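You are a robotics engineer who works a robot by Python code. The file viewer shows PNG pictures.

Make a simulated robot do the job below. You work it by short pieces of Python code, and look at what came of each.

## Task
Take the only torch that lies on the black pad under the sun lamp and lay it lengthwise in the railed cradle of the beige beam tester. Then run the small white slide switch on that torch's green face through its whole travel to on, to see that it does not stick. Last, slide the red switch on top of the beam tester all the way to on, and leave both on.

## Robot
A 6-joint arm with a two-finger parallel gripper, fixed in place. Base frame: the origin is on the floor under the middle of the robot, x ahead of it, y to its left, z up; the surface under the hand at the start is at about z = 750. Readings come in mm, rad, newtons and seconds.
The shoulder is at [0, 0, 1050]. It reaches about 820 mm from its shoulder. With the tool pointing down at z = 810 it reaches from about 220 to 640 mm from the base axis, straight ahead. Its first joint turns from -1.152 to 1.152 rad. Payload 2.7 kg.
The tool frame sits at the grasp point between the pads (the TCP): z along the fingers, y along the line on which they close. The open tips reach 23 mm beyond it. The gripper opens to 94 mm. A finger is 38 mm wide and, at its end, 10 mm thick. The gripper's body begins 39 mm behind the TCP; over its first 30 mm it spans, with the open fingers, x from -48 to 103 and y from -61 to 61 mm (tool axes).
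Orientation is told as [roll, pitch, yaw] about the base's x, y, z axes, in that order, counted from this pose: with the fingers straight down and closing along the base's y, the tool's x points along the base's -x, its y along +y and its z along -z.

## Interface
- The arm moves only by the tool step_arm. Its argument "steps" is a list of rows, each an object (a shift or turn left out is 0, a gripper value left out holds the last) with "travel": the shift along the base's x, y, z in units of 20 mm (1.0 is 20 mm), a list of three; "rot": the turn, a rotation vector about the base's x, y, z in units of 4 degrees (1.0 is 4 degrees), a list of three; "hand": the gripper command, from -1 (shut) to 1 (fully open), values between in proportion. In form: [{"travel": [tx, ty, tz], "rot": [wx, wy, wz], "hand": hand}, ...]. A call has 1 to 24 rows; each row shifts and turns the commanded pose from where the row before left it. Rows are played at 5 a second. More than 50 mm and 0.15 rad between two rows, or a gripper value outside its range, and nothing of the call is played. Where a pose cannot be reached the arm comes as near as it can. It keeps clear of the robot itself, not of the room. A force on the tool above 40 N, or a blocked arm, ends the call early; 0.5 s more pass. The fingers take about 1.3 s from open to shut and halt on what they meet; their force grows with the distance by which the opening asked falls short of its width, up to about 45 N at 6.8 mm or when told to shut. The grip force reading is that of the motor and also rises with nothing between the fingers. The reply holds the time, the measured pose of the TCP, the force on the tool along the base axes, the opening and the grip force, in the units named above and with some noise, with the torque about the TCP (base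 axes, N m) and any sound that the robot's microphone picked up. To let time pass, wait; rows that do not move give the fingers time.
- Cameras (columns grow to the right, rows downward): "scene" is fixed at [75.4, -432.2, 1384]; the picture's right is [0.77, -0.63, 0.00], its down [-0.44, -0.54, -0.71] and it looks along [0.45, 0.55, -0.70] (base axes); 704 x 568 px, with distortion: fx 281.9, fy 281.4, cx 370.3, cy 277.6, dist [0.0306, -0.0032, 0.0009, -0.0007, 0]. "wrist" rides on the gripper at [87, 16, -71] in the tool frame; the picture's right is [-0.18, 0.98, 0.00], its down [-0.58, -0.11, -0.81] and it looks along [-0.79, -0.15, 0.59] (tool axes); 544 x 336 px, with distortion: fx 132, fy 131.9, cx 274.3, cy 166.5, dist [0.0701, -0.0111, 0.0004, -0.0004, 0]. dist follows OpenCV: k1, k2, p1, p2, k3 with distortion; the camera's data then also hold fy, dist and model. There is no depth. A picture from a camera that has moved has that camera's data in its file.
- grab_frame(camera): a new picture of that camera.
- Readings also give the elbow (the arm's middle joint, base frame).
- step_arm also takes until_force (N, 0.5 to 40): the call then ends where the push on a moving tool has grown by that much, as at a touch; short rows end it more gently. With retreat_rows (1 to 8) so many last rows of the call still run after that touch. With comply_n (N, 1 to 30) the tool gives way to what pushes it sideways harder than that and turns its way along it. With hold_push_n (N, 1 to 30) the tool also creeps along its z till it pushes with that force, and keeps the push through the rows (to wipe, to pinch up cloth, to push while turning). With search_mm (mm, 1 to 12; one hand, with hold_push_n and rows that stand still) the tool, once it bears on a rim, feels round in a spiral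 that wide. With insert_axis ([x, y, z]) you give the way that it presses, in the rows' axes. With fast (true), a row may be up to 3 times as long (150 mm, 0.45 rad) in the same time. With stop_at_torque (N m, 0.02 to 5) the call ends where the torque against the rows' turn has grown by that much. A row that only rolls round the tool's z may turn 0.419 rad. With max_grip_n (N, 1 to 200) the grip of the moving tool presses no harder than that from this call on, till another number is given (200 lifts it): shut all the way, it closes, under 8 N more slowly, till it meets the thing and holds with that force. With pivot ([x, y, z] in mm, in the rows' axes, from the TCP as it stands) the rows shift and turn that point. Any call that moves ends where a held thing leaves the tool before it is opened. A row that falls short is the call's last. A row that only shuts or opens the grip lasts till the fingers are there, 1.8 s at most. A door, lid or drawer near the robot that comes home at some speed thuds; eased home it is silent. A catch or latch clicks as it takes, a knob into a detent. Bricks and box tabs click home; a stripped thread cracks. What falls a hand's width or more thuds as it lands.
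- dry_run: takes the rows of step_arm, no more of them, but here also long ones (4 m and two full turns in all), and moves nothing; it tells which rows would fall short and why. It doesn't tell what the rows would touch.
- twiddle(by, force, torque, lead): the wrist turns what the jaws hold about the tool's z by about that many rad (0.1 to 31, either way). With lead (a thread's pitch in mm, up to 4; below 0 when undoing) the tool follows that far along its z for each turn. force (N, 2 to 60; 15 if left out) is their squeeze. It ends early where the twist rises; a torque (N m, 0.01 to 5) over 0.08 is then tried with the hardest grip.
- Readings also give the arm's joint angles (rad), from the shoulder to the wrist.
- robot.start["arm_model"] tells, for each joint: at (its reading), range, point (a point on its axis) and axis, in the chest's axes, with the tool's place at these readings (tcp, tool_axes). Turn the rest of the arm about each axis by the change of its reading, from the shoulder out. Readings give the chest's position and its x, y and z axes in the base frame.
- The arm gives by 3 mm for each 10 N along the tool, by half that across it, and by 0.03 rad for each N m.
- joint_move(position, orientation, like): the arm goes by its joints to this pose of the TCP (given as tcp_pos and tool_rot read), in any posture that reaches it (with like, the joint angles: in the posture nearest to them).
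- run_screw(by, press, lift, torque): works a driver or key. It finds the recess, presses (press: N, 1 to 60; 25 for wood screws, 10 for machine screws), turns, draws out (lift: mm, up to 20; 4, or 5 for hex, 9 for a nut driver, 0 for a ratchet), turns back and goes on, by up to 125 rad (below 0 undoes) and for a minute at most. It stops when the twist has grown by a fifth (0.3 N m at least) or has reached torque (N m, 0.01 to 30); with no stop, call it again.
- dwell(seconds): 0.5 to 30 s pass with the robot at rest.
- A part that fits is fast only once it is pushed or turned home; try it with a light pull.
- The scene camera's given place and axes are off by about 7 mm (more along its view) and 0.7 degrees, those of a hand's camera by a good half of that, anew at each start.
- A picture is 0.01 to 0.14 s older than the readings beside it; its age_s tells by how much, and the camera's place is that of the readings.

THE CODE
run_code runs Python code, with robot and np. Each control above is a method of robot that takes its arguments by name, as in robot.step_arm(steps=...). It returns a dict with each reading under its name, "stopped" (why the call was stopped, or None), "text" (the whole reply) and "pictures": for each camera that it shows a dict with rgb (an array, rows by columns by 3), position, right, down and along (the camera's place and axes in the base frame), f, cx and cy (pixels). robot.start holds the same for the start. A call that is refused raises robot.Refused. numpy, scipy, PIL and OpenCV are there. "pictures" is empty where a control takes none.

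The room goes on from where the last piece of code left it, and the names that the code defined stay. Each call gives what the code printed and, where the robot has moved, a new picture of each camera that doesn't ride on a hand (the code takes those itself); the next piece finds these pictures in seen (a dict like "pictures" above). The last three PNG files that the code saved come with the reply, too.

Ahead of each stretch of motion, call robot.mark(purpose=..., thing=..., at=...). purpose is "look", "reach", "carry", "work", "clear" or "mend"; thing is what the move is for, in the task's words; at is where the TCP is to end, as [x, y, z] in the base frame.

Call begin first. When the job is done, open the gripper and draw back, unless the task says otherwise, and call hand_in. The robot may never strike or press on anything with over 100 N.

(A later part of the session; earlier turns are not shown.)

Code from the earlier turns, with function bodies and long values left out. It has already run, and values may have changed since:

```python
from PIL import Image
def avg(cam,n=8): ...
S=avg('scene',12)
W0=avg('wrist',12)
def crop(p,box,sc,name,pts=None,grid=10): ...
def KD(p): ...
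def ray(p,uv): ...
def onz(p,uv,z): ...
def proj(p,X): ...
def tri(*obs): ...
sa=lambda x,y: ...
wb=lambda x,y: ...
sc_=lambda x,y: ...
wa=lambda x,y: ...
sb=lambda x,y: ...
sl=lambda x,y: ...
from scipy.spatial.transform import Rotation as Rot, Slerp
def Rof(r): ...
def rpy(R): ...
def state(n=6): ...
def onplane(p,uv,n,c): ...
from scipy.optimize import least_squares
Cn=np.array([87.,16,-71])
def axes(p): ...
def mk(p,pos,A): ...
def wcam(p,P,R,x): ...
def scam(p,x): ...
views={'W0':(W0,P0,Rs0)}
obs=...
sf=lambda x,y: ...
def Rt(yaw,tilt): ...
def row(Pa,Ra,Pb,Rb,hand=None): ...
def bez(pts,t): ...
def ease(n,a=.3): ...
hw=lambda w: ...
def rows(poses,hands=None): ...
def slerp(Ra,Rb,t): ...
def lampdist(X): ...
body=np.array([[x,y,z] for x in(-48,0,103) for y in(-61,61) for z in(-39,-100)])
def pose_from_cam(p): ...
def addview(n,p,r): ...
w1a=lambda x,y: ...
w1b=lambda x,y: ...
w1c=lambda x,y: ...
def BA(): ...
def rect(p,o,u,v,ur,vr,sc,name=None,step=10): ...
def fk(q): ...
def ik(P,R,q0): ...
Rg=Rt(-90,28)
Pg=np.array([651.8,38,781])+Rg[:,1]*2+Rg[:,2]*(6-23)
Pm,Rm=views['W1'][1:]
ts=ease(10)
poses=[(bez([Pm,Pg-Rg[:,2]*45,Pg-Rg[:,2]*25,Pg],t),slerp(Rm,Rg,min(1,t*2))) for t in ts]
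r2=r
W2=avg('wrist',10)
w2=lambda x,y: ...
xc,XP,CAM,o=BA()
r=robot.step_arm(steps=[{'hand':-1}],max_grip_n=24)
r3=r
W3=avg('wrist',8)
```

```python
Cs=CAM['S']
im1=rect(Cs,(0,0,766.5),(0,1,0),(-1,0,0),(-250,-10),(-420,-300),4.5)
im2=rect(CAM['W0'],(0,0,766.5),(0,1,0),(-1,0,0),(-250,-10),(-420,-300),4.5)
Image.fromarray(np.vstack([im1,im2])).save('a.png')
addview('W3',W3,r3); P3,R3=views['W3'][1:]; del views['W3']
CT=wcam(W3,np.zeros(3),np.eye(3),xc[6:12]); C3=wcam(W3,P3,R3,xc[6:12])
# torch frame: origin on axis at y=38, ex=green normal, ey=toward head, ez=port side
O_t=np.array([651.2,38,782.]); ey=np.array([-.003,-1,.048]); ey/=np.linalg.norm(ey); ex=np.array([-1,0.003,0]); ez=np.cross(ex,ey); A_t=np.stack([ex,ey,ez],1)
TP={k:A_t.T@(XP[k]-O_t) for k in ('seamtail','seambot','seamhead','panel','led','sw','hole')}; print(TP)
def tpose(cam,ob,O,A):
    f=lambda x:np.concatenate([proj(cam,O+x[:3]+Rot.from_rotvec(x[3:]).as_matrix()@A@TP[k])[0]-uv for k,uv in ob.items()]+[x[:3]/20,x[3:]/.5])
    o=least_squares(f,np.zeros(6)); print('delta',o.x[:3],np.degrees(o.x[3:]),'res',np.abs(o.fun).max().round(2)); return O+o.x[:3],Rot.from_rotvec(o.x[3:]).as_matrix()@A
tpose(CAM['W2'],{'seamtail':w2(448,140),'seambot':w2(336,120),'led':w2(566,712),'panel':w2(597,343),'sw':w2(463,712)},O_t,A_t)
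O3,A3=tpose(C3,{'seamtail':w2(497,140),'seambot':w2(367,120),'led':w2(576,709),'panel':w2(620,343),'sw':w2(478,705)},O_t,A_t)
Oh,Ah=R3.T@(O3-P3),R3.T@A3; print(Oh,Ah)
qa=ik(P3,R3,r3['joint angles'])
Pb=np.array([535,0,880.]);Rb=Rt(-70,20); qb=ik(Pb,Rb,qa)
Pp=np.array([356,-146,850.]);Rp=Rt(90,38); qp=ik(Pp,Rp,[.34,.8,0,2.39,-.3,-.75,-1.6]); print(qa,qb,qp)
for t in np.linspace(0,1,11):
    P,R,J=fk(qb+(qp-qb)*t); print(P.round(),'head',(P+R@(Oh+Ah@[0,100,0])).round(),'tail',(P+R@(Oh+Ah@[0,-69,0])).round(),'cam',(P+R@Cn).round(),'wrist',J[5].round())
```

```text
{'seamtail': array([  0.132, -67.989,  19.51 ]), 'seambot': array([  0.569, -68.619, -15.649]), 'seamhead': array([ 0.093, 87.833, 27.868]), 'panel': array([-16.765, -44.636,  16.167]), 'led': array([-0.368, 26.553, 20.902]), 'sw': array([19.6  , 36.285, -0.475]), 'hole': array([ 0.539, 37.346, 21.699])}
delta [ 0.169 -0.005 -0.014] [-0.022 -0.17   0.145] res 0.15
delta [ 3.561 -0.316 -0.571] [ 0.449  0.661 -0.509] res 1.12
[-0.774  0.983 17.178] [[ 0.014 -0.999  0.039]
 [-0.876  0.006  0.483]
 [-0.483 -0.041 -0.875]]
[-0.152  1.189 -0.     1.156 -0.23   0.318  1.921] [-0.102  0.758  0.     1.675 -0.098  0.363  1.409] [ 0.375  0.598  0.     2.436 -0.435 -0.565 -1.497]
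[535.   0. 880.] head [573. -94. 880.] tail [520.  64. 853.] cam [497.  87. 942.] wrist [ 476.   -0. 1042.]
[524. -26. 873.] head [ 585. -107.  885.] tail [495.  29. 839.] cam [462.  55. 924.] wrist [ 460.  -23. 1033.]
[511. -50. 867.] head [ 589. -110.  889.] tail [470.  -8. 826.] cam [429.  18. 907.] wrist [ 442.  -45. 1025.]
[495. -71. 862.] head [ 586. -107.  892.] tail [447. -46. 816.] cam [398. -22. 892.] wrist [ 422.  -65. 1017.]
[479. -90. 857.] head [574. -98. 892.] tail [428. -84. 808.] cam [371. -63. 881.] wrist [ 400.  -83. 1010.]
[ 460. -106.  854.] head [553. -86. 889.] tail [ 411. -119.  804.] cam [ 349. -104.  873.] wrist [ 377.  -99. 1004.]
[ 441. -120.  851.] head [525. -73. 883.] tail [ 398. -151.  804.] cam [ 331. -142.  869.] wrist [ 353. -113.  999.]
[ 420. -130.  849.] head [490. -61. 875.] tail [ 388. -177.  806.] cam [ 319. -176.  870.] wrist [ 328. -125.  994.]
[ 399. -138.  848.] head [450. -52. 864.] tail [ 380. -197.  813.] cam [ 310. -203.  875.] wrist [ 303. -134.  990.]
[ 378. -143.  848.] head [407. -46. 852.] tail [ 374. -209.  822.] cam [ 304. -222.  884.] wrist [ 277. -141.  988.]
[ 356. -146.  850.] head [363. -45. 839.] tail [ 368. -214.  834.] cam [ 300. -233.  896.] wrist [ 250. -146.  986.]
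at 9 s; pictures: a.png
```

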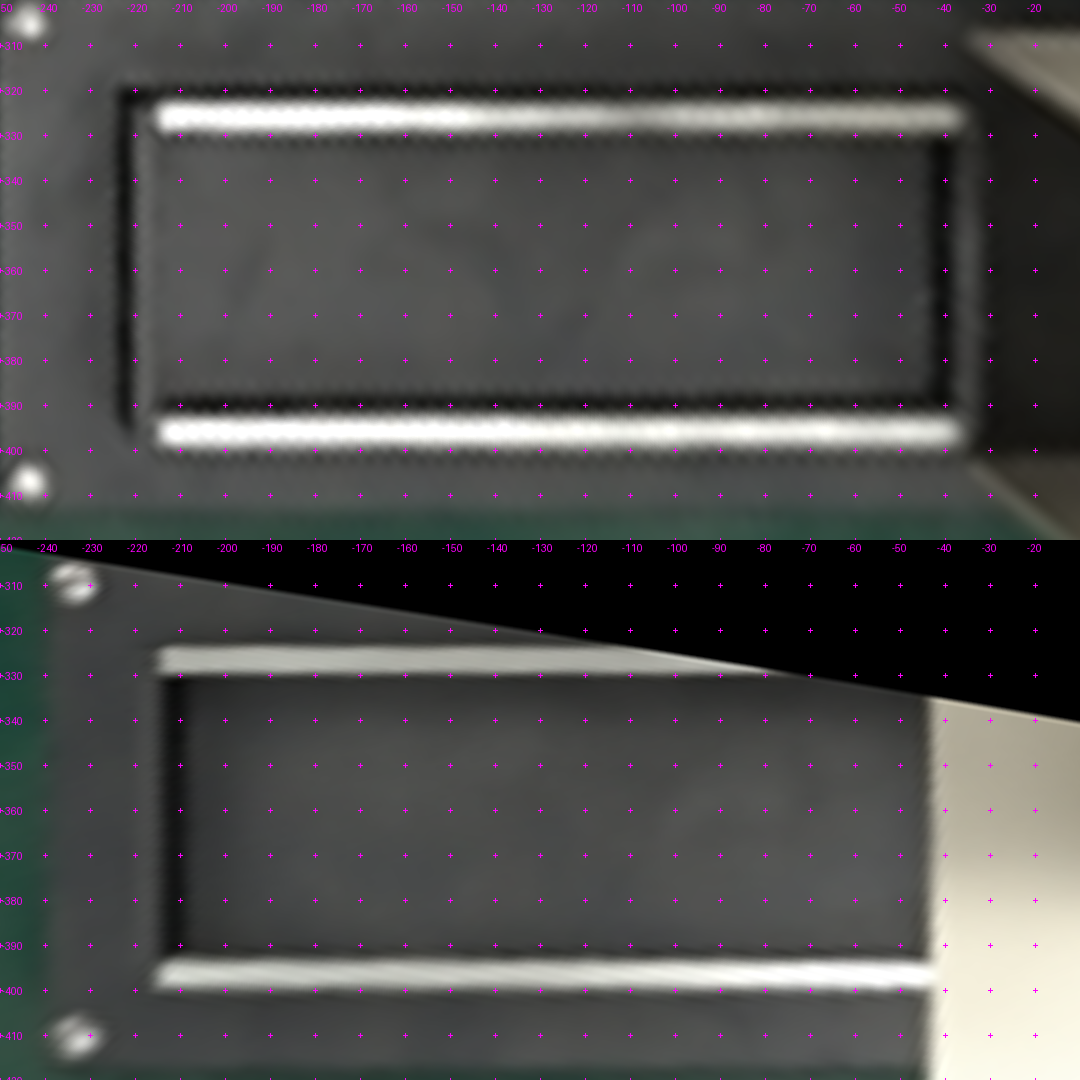

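```python
Pb=np.array([525,-10,880.]);Rb=Rt(-62,20)
ts=ease(12)
poses=[(bez([P3,P3+[-8,0,40],(580,25,865),Pb],t),slerp(R3,Rb,t**2)) for t in ts]
cl=[(int(lampdist(P+body@R.T).min()),int(lampdist(P-172*R[:,2])-50)) for P,R in poses]; print(cl)
assert min(map(min,cl))>=10
robot.mark(purpose='carry',thing='the torch, to the railed cradle of the beam tester',at=[356,-141,797])
r=robot.step_arm(steps=rows(poses)); print(r['text'])
r4=r; W4=avg('wrist',8); addview('W4',W4,r4)
crop(W4,(150,0,420,200),4,'a.png',grid=20)
crop(W4,(0,0,544,336),2,'b.png',grid=20)
```

```text
[(84, 11), (82, 9), (74, 5), (63, 2), (52, 4), (41, 11), (31, 22), (22, 35), (14, 48), (17, 61), (27, 73), (34, 81), (37, 83)]
Traceback (most recent call last):
  File "code18", line 6, in <module>
    assert min(map(min,cl))>=10
           ^^^^^^^^^^^^^^^^^^^^
AssertionError
at 9 s; pictures: none, as the robot has not moved
```

```python
poses=[(bez([P3,P3+[-22,0,24],(560,22,845),Pb],t),slerp(R3,Rb,t**2)) for t in ts]
cl=[(int(lampdist(P+body@R.T).min()),int(lampdist(P-172*R[:,2])-50)) for P,R in poses]; print(cl)
print([(P+R@(Oh+Ah@[0,-69,-20])).round() for P,R in poses])
assert min(map(min,cl))>=9
robot.mark(purpose='carry',thing='the torch, to the railed cradle of the beam tester',at=[356,-141,797])
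r=robot.step_arm(steps=rows(poses)); print(r['text'])
r4=r; W4=avg('wrist',8); addview('W4',W4,r4)
crop(W4,(150,0,420,200),4,'a.png',grid=20)
crop(W4,(0,0,544,336),2,'b.png',grid=20)
```

```text
[(84, 11), (83, 11), (78, 10), (71, 12), (63, 17), (54, 25), (45, 36), (36, 47), (30, 59), (29, 69), (32, 77), (36, 82), (37, 83)]
[array([655., 106., 759.]), array([654., 106., 760.]), array([648., 105., 765.]), array([638., 104., 771.]), array([625., 101., 779.]), array([609.,  98., 786.]), array([591.,  92., 793.]), array([572.,  85., 800.]), array([552.,  77., 808.]), array([533.,  67., 816.]), array([516.,  57., 824.]), array([504.,  48., 829.]), array([501.,  45., 831.])]
rows 12 max mm 18.9 max rad 0.082
clock: 11.4
tcp_pos: [524.3, -11.5, 881.5]
tool_rot: [0.315, -0.162, -1.105]
contact_force: [0.7, -0.2, -1.0]
ft_torque: [0.01, 0.02, -0.01]
gripper_width: 44.7
finger_force: 21.4
joint angles: [-0.082, 0.73, 0.0, 1.724, -0.082, 0.337, 1.234]
elbow: [235.6, 19.4, 1270.5]
joints allow a turn about the tool's z of: [1.745, -4.189]
chest position: [-0.3, -0.8, 1051.2]
chest axes: [[1.0, 0.0, 0.0], [0.0, 1.0, 0.0], [0.0, 0.0, 1.0]]
at 11 s; pictures: scene, a.png, b.png
```

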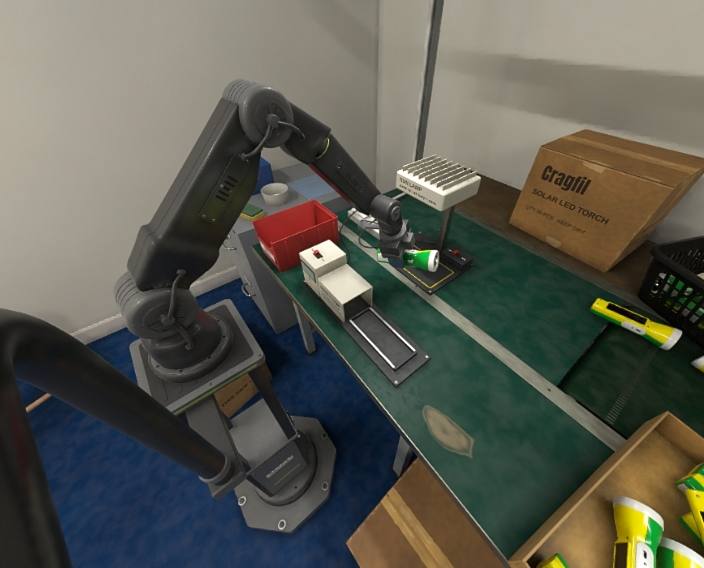

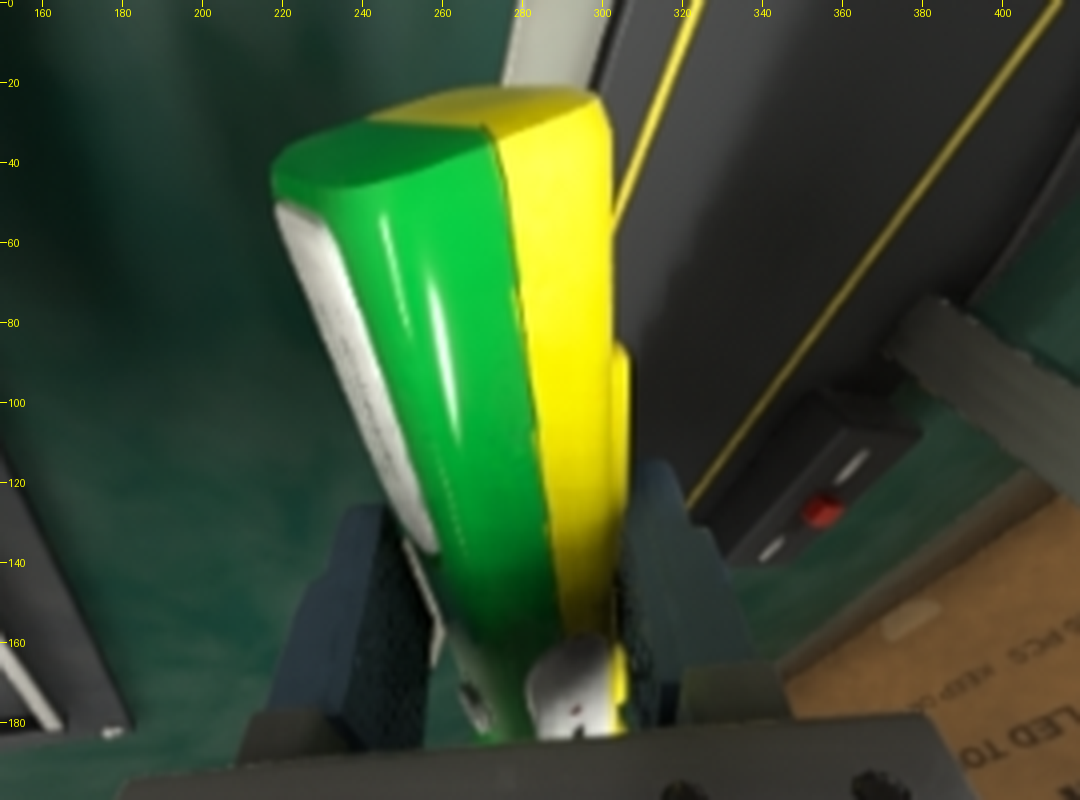

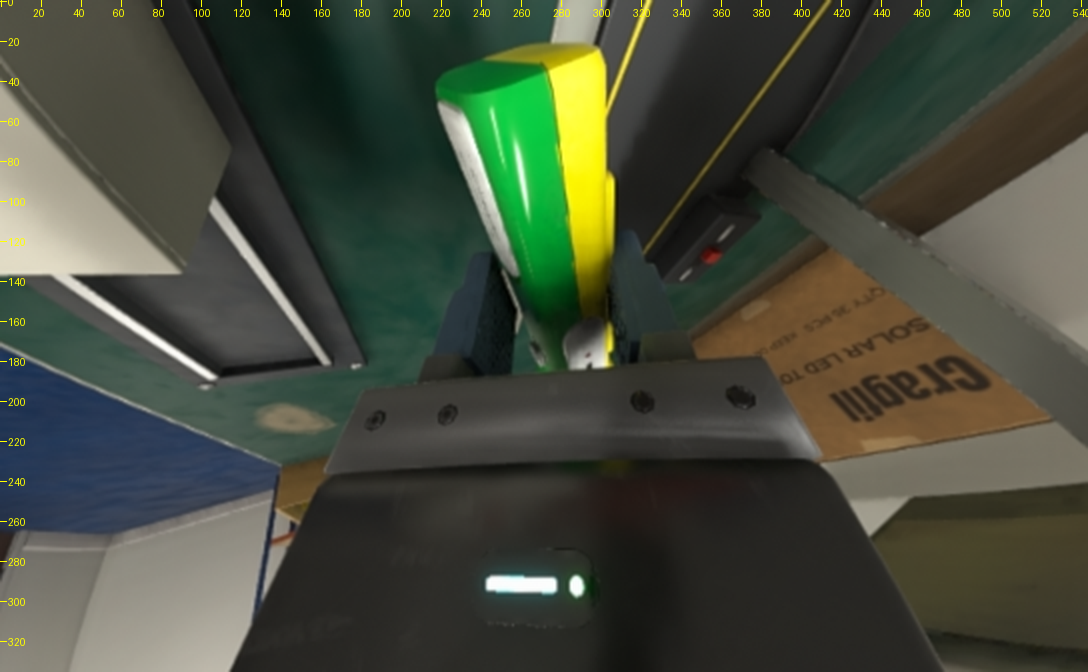

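```python
def place_pose(O,e,sl=2.4):
    ey=np.array([0,np.cos(np.radians(sl)),np.sin(np.radians(sl))]); up=np.cross([1,0,0],ey)
    ex=np.cos(np.radians(e))*np.array([1,0,0])+np.sin(np.radians(e))*up
    A=np.stack([ex,ey,np.cross(ex,ey)],1); R=A@Ah.T; u,_,v=np.linalg.svd(R); R=u@v
    return np.array(O)-R@Oh,R
Pf,Rf=place_pose([366,-140.5,781],64); print(Pf,rpy(Rf),Rf)
Pp=Pf+[-2,-12,52]; qb=np.array(r4['joint angles']); qp=ik(Pp,Rf,[.34,.8,0,2.39,-.3,-.75,-1.6]); print(qp,ik(Pf,Rf,qp))
an=np.linspace(0,2*np.pi,24,endpoint=False)
TM=np.vstack([np.c_[29*np.cos(an),np.full(24,y),29*np.sin(an)] for y in (88,101)]+[[[sx*17,y,sz*21] for sx in(-1,1) for sz in(-1,1) for y in(-69,0,48)]])
def boxd(X,a,b): return np.linalg.norm(np.maximum(0,np.maximum(np.array(a)-X,X-np.array(b))),axis=-1).min()
hood=lambda X:min(boxd(X,(308,-29,750),(413,93,835)),boxd(X,(308,92,750),(413,183,872)))
for t in np.linspace(0,1,16):
    P,R,J=fk(qb+(qp-qb)*t); X=P+(Oh+TM@Ah.T)@R.T; print(P.round(),round(hood(X)),round(hood(P+body@R.T)),round(X[:,2].min()))
poses=[fk(qb+(qp-qb)*t)[:2] for t in ease(24,.15)]
rw=rows(poses); print(robot.dry_run(steps=rw)['text'])
```

```text
[ 356.908 -141.192  795.612] [-0.612 -0.012  1.542] [[-0.028 -0.818  0.575]
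 [-1.     0.03  -0.007]
 [-0.012 -0.575 -0.818]]
[ 0.389  0.596  0.     2.414 -0.466 -0.492 -1.447] [ 0.34   0.785  0.     2.357 -0.328 -0.613 -1.55 ]
[524. -10. 881.] 71 42 828
[517. -27. 877.] 58 37 819
[509. -44. 873.] 46 29 811
[500. -59. 869.] 33 35 804
[491. -73. 866.] 28 33 797
[481. -86. 862.] 25 21 792
[470. -98. 859.] 43 12 788
[ 458. -109.  857.] 66 34 785
[ 447. -119.  854.] 72 52 783
[ 434. -127.  852.] 77 55 783
[ 422. -134.  851.] 66 53 784
[ 409. -140.  849.] 46 50 786
[ 395. -145.  848.] 23 52 790
[ 382. -149.  848.] 15 57 794
[ 368. -152.  847.] 17 65 799
[ 355. -153.  848.] 21 79 806
rows 24 max mm 12.9 max rad 0.124
every row is in reach
at 11 s; pictures: scene
```

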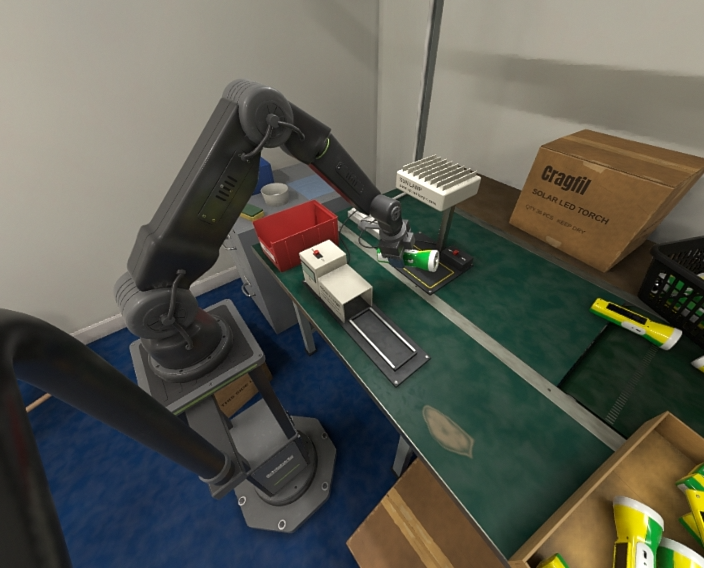

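```python
Pp=Pf+[-2,-14,72]; qp=ik(Pp,Rf,qp)
camb=np.array([[x,y,z] for x in(70,103) for y in(0,34) for z in(-55,-95)]+[[x,y,z] for x in(-30,30) for y in(-61,61) for z in(-39,-100)])
cl=[]
for t in np.linspace(0,1,30):
    P,R,J=fk(qb+(qp-qb)*t); X=P+(Oh+TM@Ah.T)@R.T; cl.append((hood(X),hood(P+camb@R.T),X[:,2].min()-767))
print(np.min(cl,0),qp); assert np.min(cl)>15
r=robot.joint_move(position=list(map(float,Pp)),orientation=list(map(float,rpy(Rf))),like=list(map(float,qp))); print(r['text'])
r5=r; W5=avg('wrist',10); addview('W5',W5,r5); S5=avg('scene',10)
crop(W5,(150,0,420,200),4,'a.png',grid=20)
crop(W5,(0,0,544,336),2,'b.png',grid=20)
crop(S5,(300,250,440,400),7,'c.png')
```

```text
[20.706 43.296 30.409] [ 0.401  0.524  0.     2.431 -0.532 -0.445 -1.385]
Traceback (most recent call last):
  File "code21", line 8, in <module>
    r=robot.joint_move(position=list(map(float,Pp)),orientation=list(map(float,rpy(Rf))),like=list(map(float,qp))); print(r['text'])
Refused: it found no way there; nothing moved
at 11 s; pictures: scene
```

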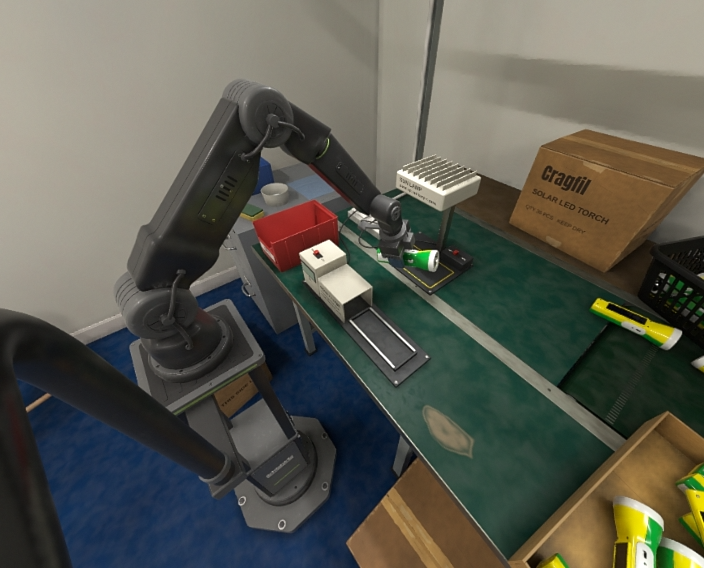

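```python
Pp=Pf+[-2,-12,45]; qp=ik(Pp,Rf,qp)
qb=ik(*views['W4'][1:],qb)
qm=(qb+qp)/2; Pm_,Rm_,_=fk(qm)
qm2=least_squares(lambda x:fk(np.r_[x[0],x[1],0,x[2],qm[4:]])[0]-(Pm_+[5,-25,55]),qm[[0,1,3]]).x; qm[[0,1,3]]=qm2
poses=[fk(bez([qb,qm,qp],t))[:2] for t in ease(24,.18)]
cl=[]
for P,R in poses:
    X=P+(Oh+TM@Ah.T)@R.T; cl.append((hood(X),hood(P+camb@R.T),X[:,2].min()-767))
print(np.min(cl,0),qp); assert np.min(cl)>15
rw=rows(poses); d=robot.dry_run(steps=rw)['text']; print(d); assert 'every row is in reach' in d
r=robot.step_arm(steps=rw); print(r['text'])
r5=r; W5=avg('wrist',10); addview('W5',W5,r5); S5=avg('scene',10)
crop(W5,(150,0,420,200),4,'a.png',grid=20)
crop(W5,(0,0,544,336),2,'b.png',grid=20)
crop(S5,(300,250,440,400),7,'c.png')
```

```text
[20.444 53.179 31.647] [ 0.388  0.622  0.     2.407 -0.45  -0.509 -1.464]
rows 24 max mm 14.1 max rad 0.127
every row is in reach
clock: 16.7
tcp_pos: [352.8, -153.7, 840.5]
tool_rot: [-0.613, -0.02, 1.544]
contact_force: [0.1, 0.0, -1.1]
ft_torque: [0.0, 0.04, 0.0]
gripper_width: 44.7
finger_force: 21.3
joint angles: [0.394, 0.623, 0.0, 2.409, -0.468, -0.513, -1.452]
elbow: [194.0, -81.8, 1295.3]
joints allow a turn about the tool's z of: [4.363, -1.571]
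chest position: [-0.3, -0.8, 1051.2]
chest axes: [[1.0, 0.0, 0.0], [0.0, 1.0, 0.0], [0.0, 0.0, 1.0]]
at 17 s; pictures: scene, a.png, b.png, c.png
```

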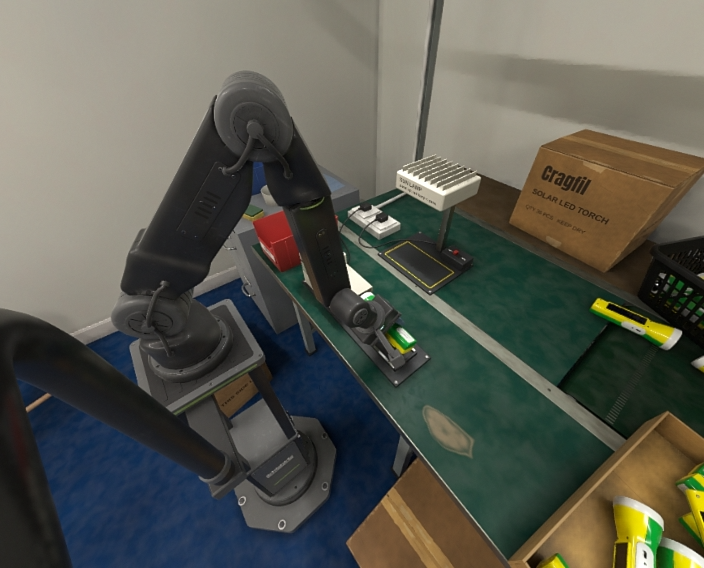

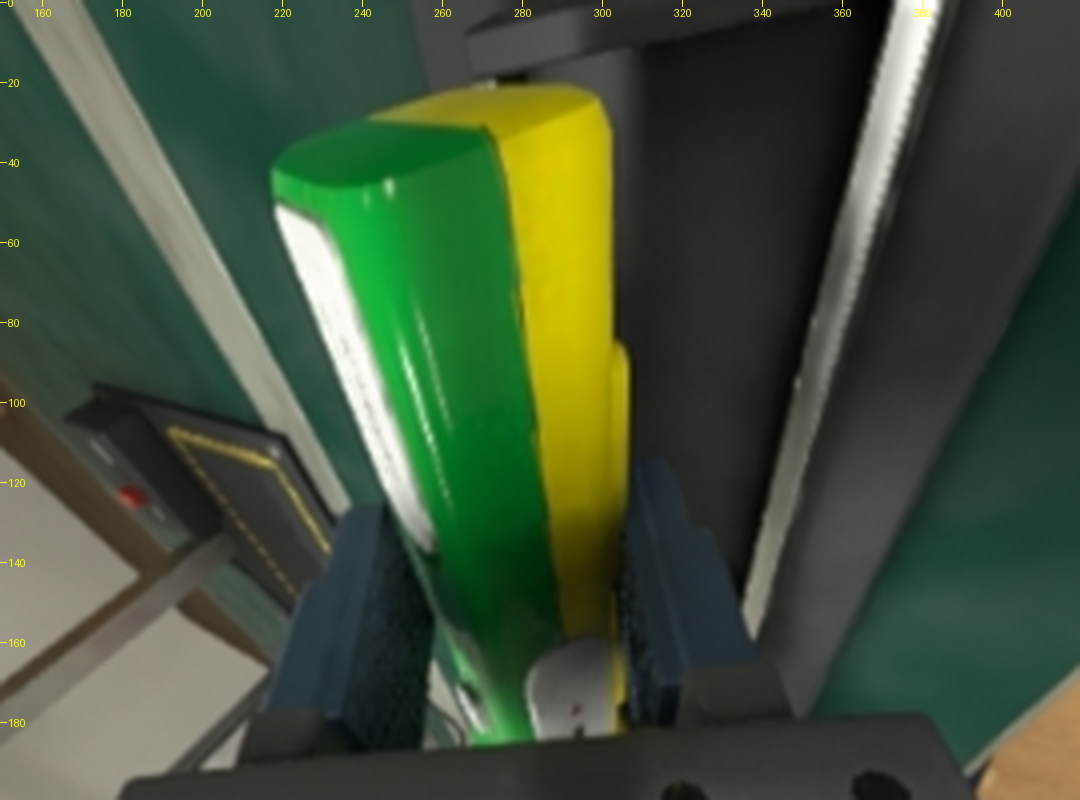

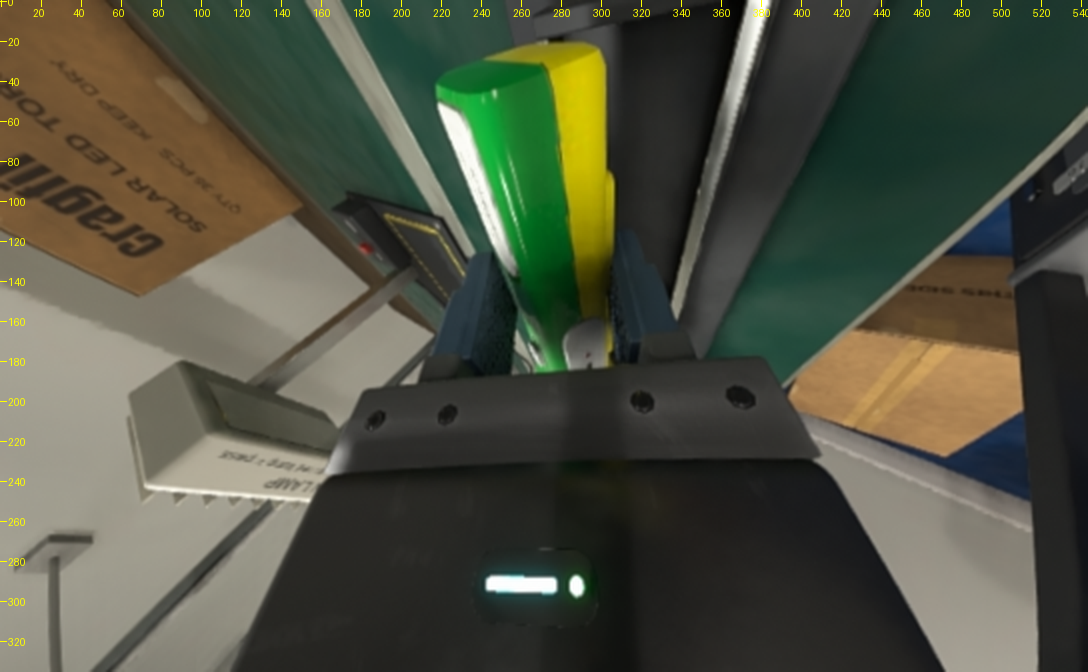

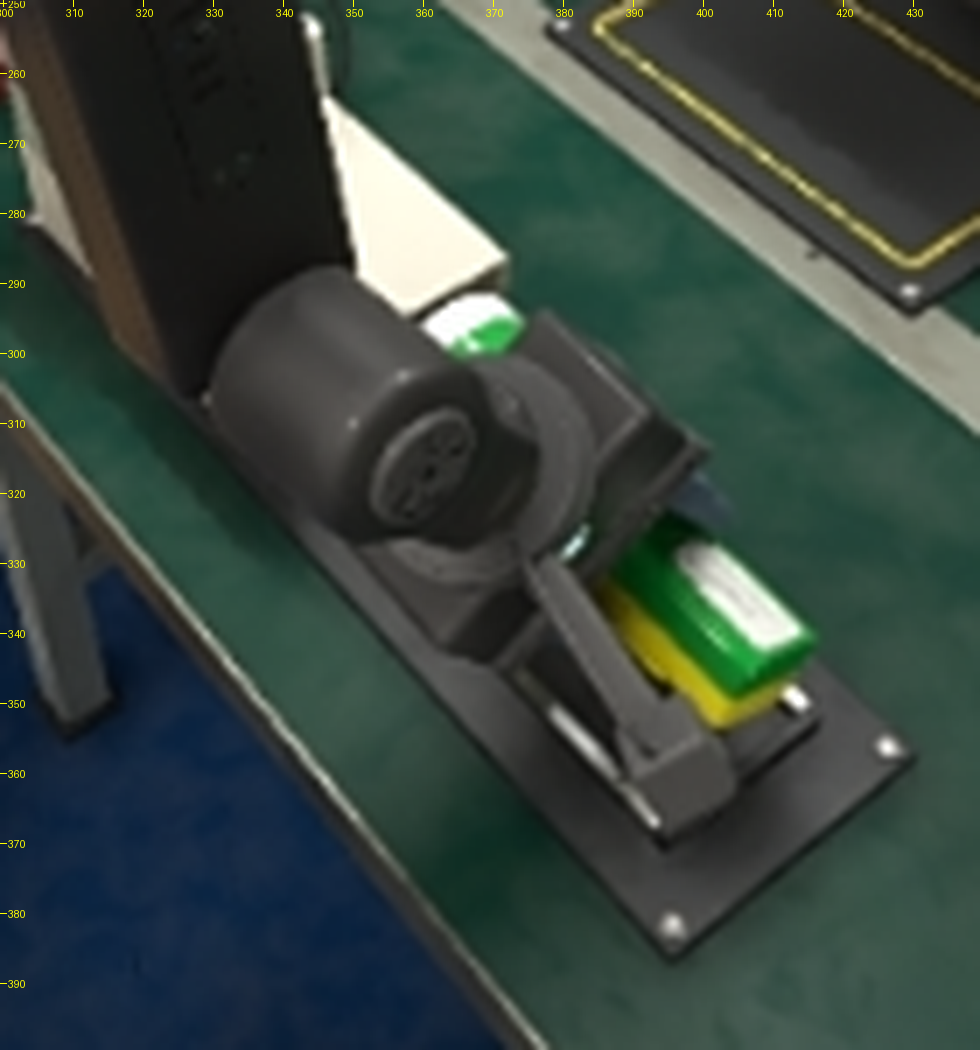

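```python
s5=lambda x,y:(300+x/7-.5,250+y/7-.5)
obs['r2']['W5']=w2(484,82); obs['red']['W5']=w2(132,496); obs['y3']['W5']=w2(171,432); obs['y1']['W5']=w2(271,463); obs['p1']['W5']=w2(275,451)
obs['red']['W4']=w2(823,511); obs['h1']['W4']=(91,135.8); obs['r1']['W4']=(105,188.3); obs['r2']['W4']=w2(54,729); obs['t2']['W4']=w2(112,733); obs['t1']['W4']=(102.5,192.5)
xc,XP,CAM,o=BA(); print(xc.reshape(-1,6),np.sqrt(np.mean(o.fun**2)),np.abs(o.fun).max())
for k in ('y1','seamtail','seamhead','t1','t2','r1','r2','h1','b1','b2'): print(k,XP[k].round(1))
P5,R5=views['W5'][1:]; print(P5,rpy(R5),Pp)
X=P5+(Oh+TM@Ah.T)@R5.T
crop(S5,(350,280,430,370),12,'a.png',pts=proj(CAM['S'],np.vstack([X[24:],P5+R5@(Oh+Ah@TP['seamtail'])])))
rect(CAM['W5'],(0,0,XP['r1'][2]),(0,1,0),(-1,0,0),(-250,-10),(-420,-300),4.5,'b.png')
X=O_t+TM@A_t.T
crop(S,(390,230,450,285),14,'c1.png',pts=proj(CAM['S'],X)); crop(W0,(257,122,317,162),14,'c2.png',pts=proj(CAM['W0'],X))
im=np.vstack([np.array(Image.open('c1.png')),np.array(Image.open('c2.png'))])
import os; os.remove('c1.png'); os.remove('c2.png'); Image.fromarray(im).save('c.png')
```

```text
[[-4.499  0.069  2.613 -0.004 -0.007  0.003]
 [-6.002 -3.018  3.112  0.005 -0.003 -0.001]
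 [-0.331  0.461 -0.099  0.001 -0.    -0.   ]
 [-0.192  0.002  0.41  -0.     0.004  0.002]
 [-0.176 -0.773 -0.075  0.001  0.    -0.001]
 [ 0.576  2.469 -0.187  0.001 -0.001 -0.   ]
 [ 0.014 -0.211 -0.092 -0.     0.     0.   ]] 0.626857861755701 3.526891087186463
y1 [593.9 -86.2 758.2]
seamtail [651.1 106.7 798.4]
seamhead [650.6 -48.8 814.5]
t1 [ 309.1 -240.7  756.7]
t2 [ 412.4 -240.6  756.8]
r1 [ 325.8 -213.9  766.2]
r2 [ 396.  -214.1  766.2]
h1 [411.5 -28.8 835.1]
b1 [412.2  92.9 871.6]
b2 [411.9 180.8 871.6]
[ 353.31  -153.015  840.543] [-0.614 -0.019  1.543] [ 354.908 -153.192  840.612]
at 17 s; pictures: a.png, b.png, c.png
```

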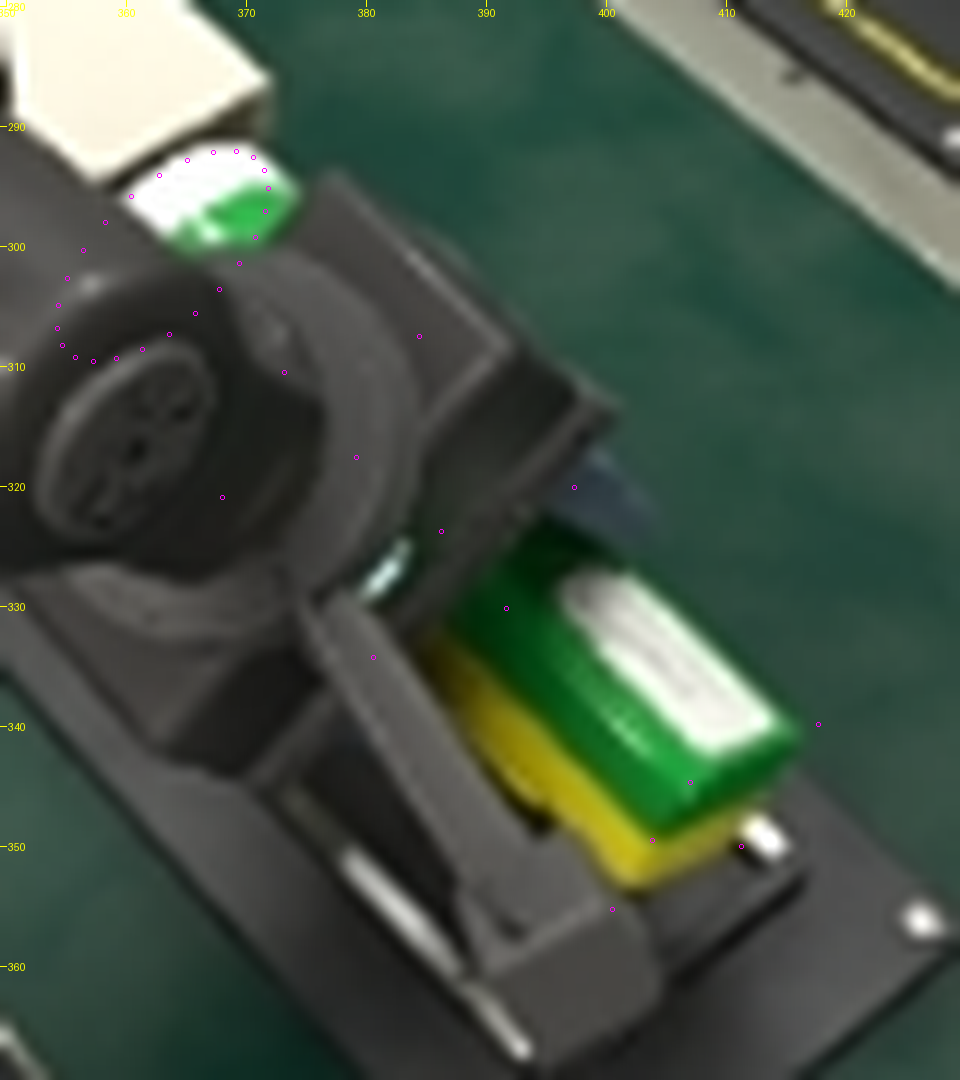

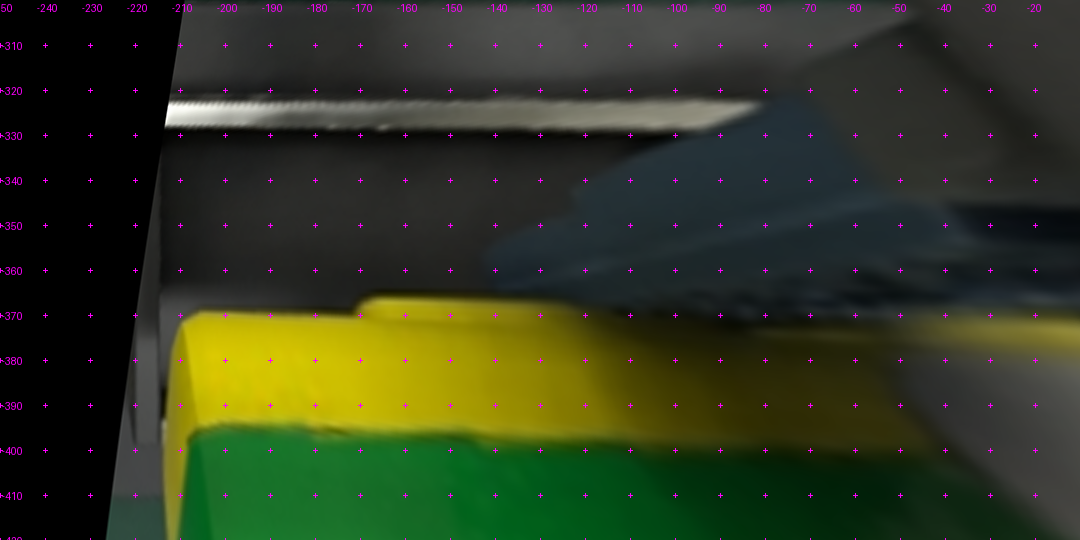

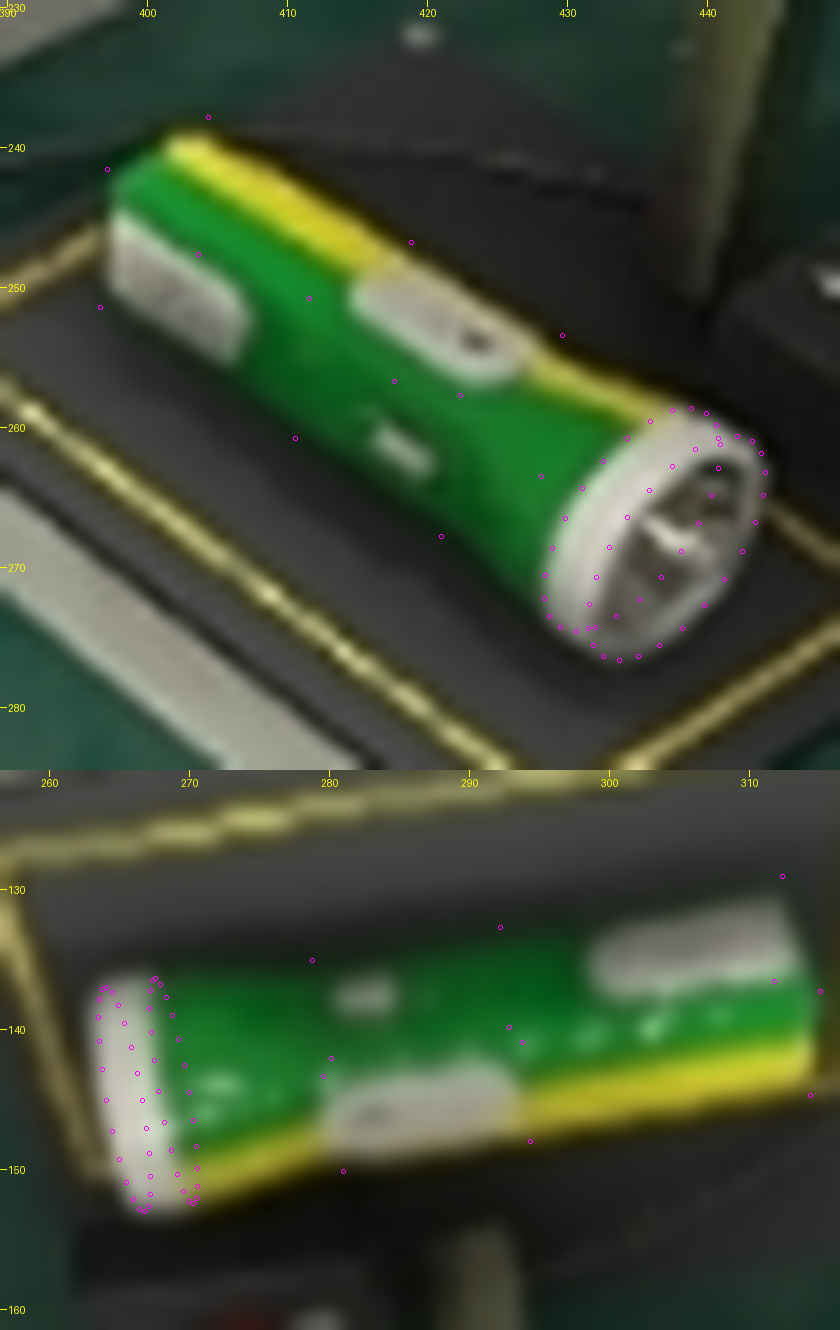

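```python
Pf,Rf=place_pose([365.5,-142,779.5],64)
ts=ease(9)
poses=[(bez([P5,Pf+[0,0,35],Pf+[0,0,20],Pf+[0,0,4]],t),slerp(R5,Rf,min(1,2*t))) for t in ts]+[(Pf+[0,0,z],Rf) for z in (2.7,1.4,0)]
r=robot.step_arm(steps=rows(poses),until_force=2.5); print(r['text'])
r6=r; W6=avg('wrist',8); addview('W6',W6,r6); S6=avg('scene',8); P6,R6=views['W6'][1:]; print(P6,P6+R6@Oh)
crop(W6,(150,0,420,200),4,'a.png',grid=20)
crop(S6,(300,250,440,400),7,'c.png')
```

```text
rows 12 max mm 6.5 max rad 0.002
clock: 19.9
tcp_pos: [357.9, -142.1, 795.8]
tool_rot: [-0.609, -0.01, 1.541]
contact_force: [-0.1, 0.1, 0.7]
ft_torque: [-0.1, -0.02, 0.02]
gripper_width: 44.7
finger_force: 21.1
joint angles: [0.342, 0.782, 0.0, 2.353, -0.33, -0.602, -1.55]
elbow: [231.1, -82.3, 1254.6]
joints allow a turn about the tool's z of: [4.538, -1.396]
chest position: [-0.3, -0.8, 1051.2]
chest axes: [[1.0, 0.0, 0.0], [0.0, 1.0, 0.0], [0.0, 0.0, 1.0]]
stopped in row 12: the force on the tool changed by as much as was asked; the commanded pose now lies on the row's line, as far along as the tool got
[ 357.872 -141.686  796.141] [ 366.916 -141.036  781.497]
at 20 s; pictures: scene, a.png, c.png
```

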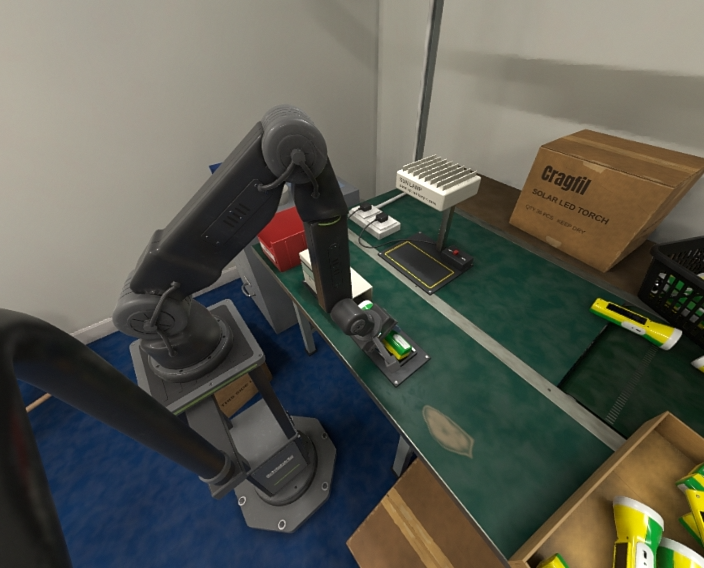

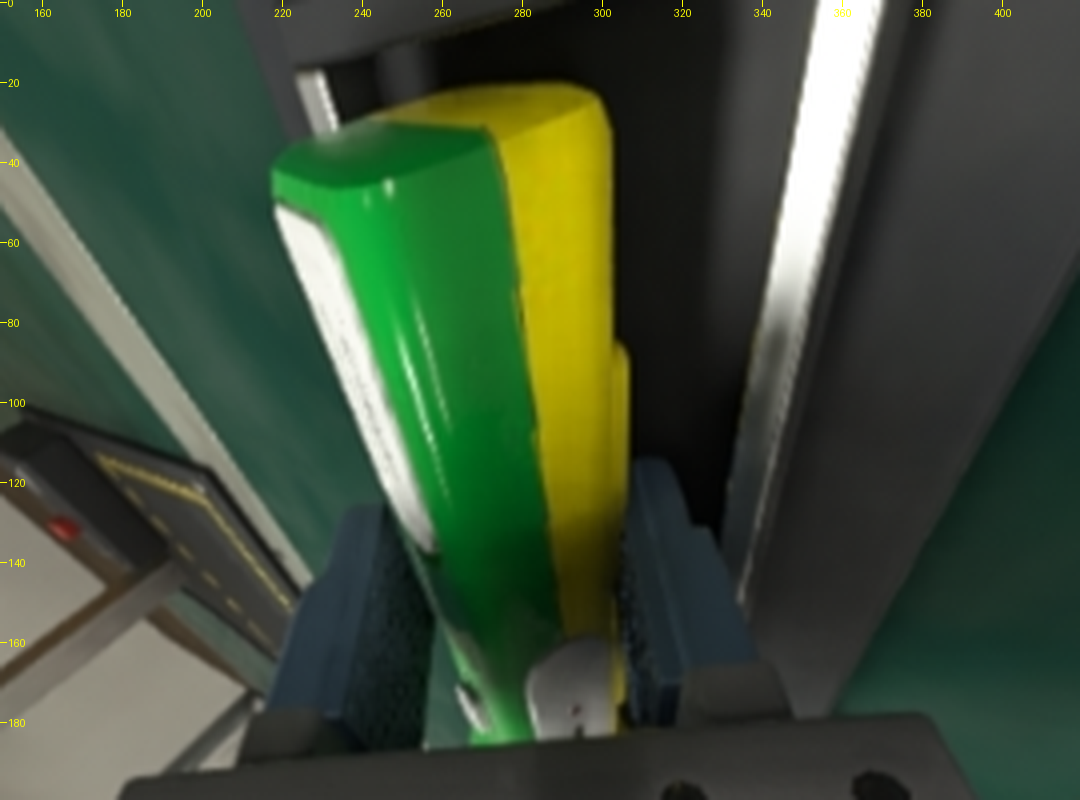

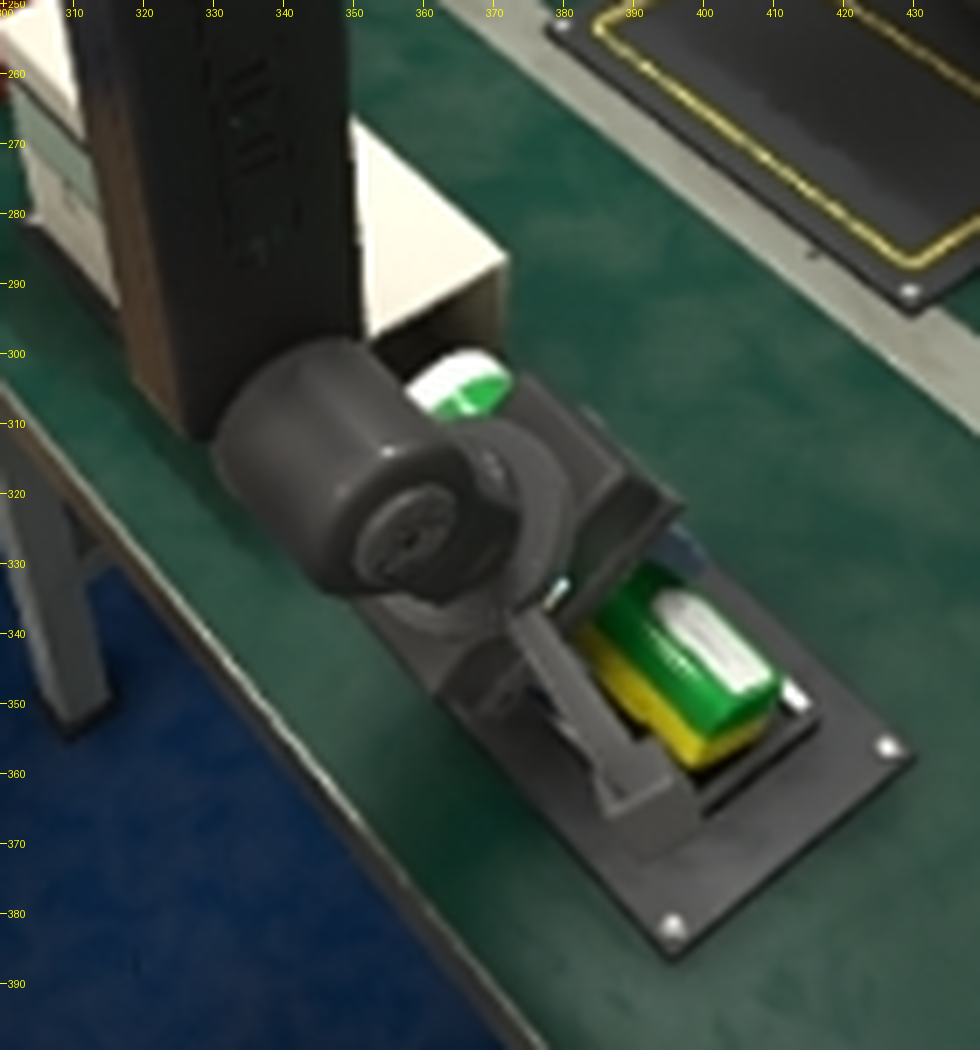

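```python
t6=R6[:,2]; Pv=np.array([358,-120,848.]); Rv=Rt(90,0)
robot.mark(purpose='clear',thing='the torch in the cradle',at=list(Pv))
ts=ease(14,.35)
sm=lambda t:(lambda u:u*u*(3-2*u))(np.clip(t,0,1))
poses=[(bez([P6,P6-t6*35,(330,-132,845),Pv],t),slerp(R6,Rv,sm((t-.2)/.8))) for t in ts]
q=np.array(r6['joint angles'])
for P,R in poses:
    q=ik(P,R,q); print(P.round(),(P+R@[0,30,23]).round(),(P+R@[0,40,23]).round(),(P+R@[0,-30,23]).round(),q.round(2))
rw=[{'hand':hw(51)}]+rows(poses,[hw(51),hw(56)]+[hw(60)]*12)
```

```text
[ 358. -142.  796.] [ 346. -141.  760.] [ 338. -141.  754.] [ 396. -143.  794.] [ 0.34  0.78  0.    2.35 -0.33 -0.6  -1.55]
[ 357. -142.  797.] [ 346. -141.  761.] [ 337. -141.  756.] [ 395. -143.  796.] [ 0.34  0.78  0.    2.36 -0.33 -0.6  -1.55]
[ 354. -142.  801.] [ 343. -141.  765.] [ 335. -141.  759.] [ 392. -143.  799.] [ 0.34  0.76 -0.    2.37 -0.33 -0.6  -1.55]
[ 351. -141.  807.] [ 339. -140.  771.] [ 331. -140.  765.] [ 389. -142.  805.] [ 0.35  0.74 -0.    2.39 -0.34 -0.6  -1.55]
[ 347. -140.  813.] [ 335. -140.  777.] [ 327. -139.  772.] [ 385. -141.  812.] [ 0.35  0.71  0.    2.41 -0.34 -0.59 -1.54]
[ 343. -139.  820.] [ 331. -138.  784.] [ 323. -138.  779.] [ 381. -140.  817.] [ 0.34  0.68  0.    2.42 -0.35 -0.54 -1.53]
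[ 341. -137.  826.] [ 326. -137.  791.] [ 317. -136.  787.] [ 379. -138.  821.] [ 0.33  0.64  0.    2.42 -0.38 -0.43 -1.49]
[ 340. -135.  832.] [ 322. -135.  799.] [ 313. -134.  794.] [ 377. -136.  823.] [ 0.32  0.6   0.    2.4  -0.45 -0.28 -1.4 ]
[ 340. -133.  837.] [ 318. -132.  805.] [ 309. -132.  802.] [ 376. -133.  824.] [ 0.31  0.57  0.    2.38 -0.7  -0.14 -1.16]
[ 342. -130.  841.] [ 317. -130.  812.] [ 307. -130.  810.] [ 376. -131.  824.] [ 0.44  0.56  0.    2.37 -1.86 -0.09 -0.13]
[ 345. -127.  844.] [ 317. -127.  818.] [ 307. -127.  817.] [ 377. -127.  824.] [ 0.51  0.58  0.    2.2  -2.94 -0.27  0.88]
[ 349. -124.  846.] [ 320. -124.  822.] [ 310. -124.  821.] [ 380. -125.  824.] [ 0.48  0.6   0.    2.13 -3.09 -0.38  1.04]
[ 353. -122.  847.] [ 324. -122.  824.] [ 314. -122.  824.] [ 384. -122.  825.] [ 0.47  0.61  0.    2.09 -3.13 -0.43  1.1 ]
[ 357. -121.  848.] [ 327. -121.  825.] [ 317. -121.  825.] [ 387. -121.  825.] [ 0.46  0.61  0.    2.07 -3.14 -0.45  1.12]
[ 358. -120.  848.] [ 328. -120.  825.] [ 318. -120.  825.] [ 388. -120.  825.] [ 0.45  0.62  0.    2.07 -3.14 -0.46  1.12]
rows 14 max mm 7.7 max rad 0.107
at 20 s; pictures: none, as the robot has not moved
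```

```python
q6=ik(P6,R6,r6['joint angles']); q1=ik(P6+[-14,0,32],R6,q6); q2=ik(P6+[-20,5,60],R6,q1); qv=ik(Pv,Rv,[.2,.62,0,2.07,0,.46,-1.8]); print(q6,q1,q2,qv)
poses=[fk(bez([q6,q1,q2,qv],t))[:2] for t in ease(16,.35)]
for P,R in poses: print(P.round(),(P+R@[0,30,23]).round(),(P+R@[0,40,23]).round(),(P+R@[0,-30,23]).round(),rpy(R))
rw=[{'hand':hw(51)}]+rows(poses,[hw(51),hw(51),hw(56)]+[hw(56)]*13)
```

```text
[ 0.338  0.783  0.     2.353 -0.325 -0.604 -1.55 ] [ 0.357  0.655  0.     2.436 -0.368 -0.562 -1.522] [ 0.35   0.54   0.     2.49  -0.399 -0.505 -1.477] [ 0.194  0.616 -0.     2.069  0.     0.457 -1.765]
[ 358. -142.  796.] [ 346. -141.  760.] [ 338. -141.  754.] [ 396. -143.  794.] [-0.609 -0.01   1.541]
[ 357. -142.  797.] [ 346. -141.  761.] [ 338. -141.  756.] [ 395. -143.  796.] [-0.609 -0.01   1.541]
[ 356. -142.  801.] [ 345. -141.  765.] [ 337. -141.  759.] [ 394. -143.  799.] [-0.609 -0.01   1.541]
[ 354. -142.  806.] [ 343. -141.  770.] [ 335. -141.  764.] [ 392. -143.  804.] [-0.608 -0.01   1.541]
[ 352. -142.  812.] [ 341. -141.  776.] [ 333. -141.  770.] [ 390. -143.  810.] [-0.606 -0.009  1.541]
[ 350. -142.  819.] [ 338. -141.  783.] [ 330. -141.  777.] [ 388. -143.  817.] [-0.6   -0.006  1.541]
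[ 349. -142.  824.] [ 336. -142.  789.] [ 328. -142.  783.] [ 386. -143.  822.] [-0.586 -0.     1.54 ]
[ 348. -143.  829.] [ 334. -143.  794.] [ 326. -143.  788.] [ 385. -144.  826.] [-0.564  0.009  1.539]
[ 347. -145.  833.] [ 333. -145.  798.] [ 324. -145.  792.] [ 385. -146.  828.] [-0.531  0.022  1.538]
[ 348. -146.  835.] [ 332. -147.  801.] [ 323. -147.  796.] [ 385. -148.  829.] [-0.486  0.038  1.536]
[ 349. -148.  836.] [ 331. -149.  803.] [ 322. -149.  799.] [ 385. -149.  828.] [-0.425  0.054  1.536]
[ 350. -148.  838.] [ 330. -149.  806.] [ 320. -149.  803.] [ 386. -150.  826.] [-0.347  0.067  1.537]
[ 352. -145.  839.] [ 329. -146.  809.] [ 319. -146.  807.] [ 387. -147.  824.] [-0.254  0.069  1.542]
[ 354. -139.  841.] [ 328. -140.  814.] [ 318. -140.  812.] [ 387. -141.  823.] [-0.159  0.057  1.551]
[ 356. -130.  844.] [ 328. -131.  819.] [ 318. -131.  818.] [ 388. -131.  824.] [-0.076  0.033  1.56 ]
[ 357. -123.  847.] [ 328. -123.  823.] [ 318. -123.  823.] [ 388. -123.  825.] [-0.02   0.01   1.568]
[ 358. -120.  848.] [ 328. -120.  825.] [ 318. -120.  825.] [ 388. -120.  825.] [-0.    -0.     1.571]
rows 16 max mm 9.1 max rad 0.096
at 20 s; pictures: none, as the robot has not moved
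```

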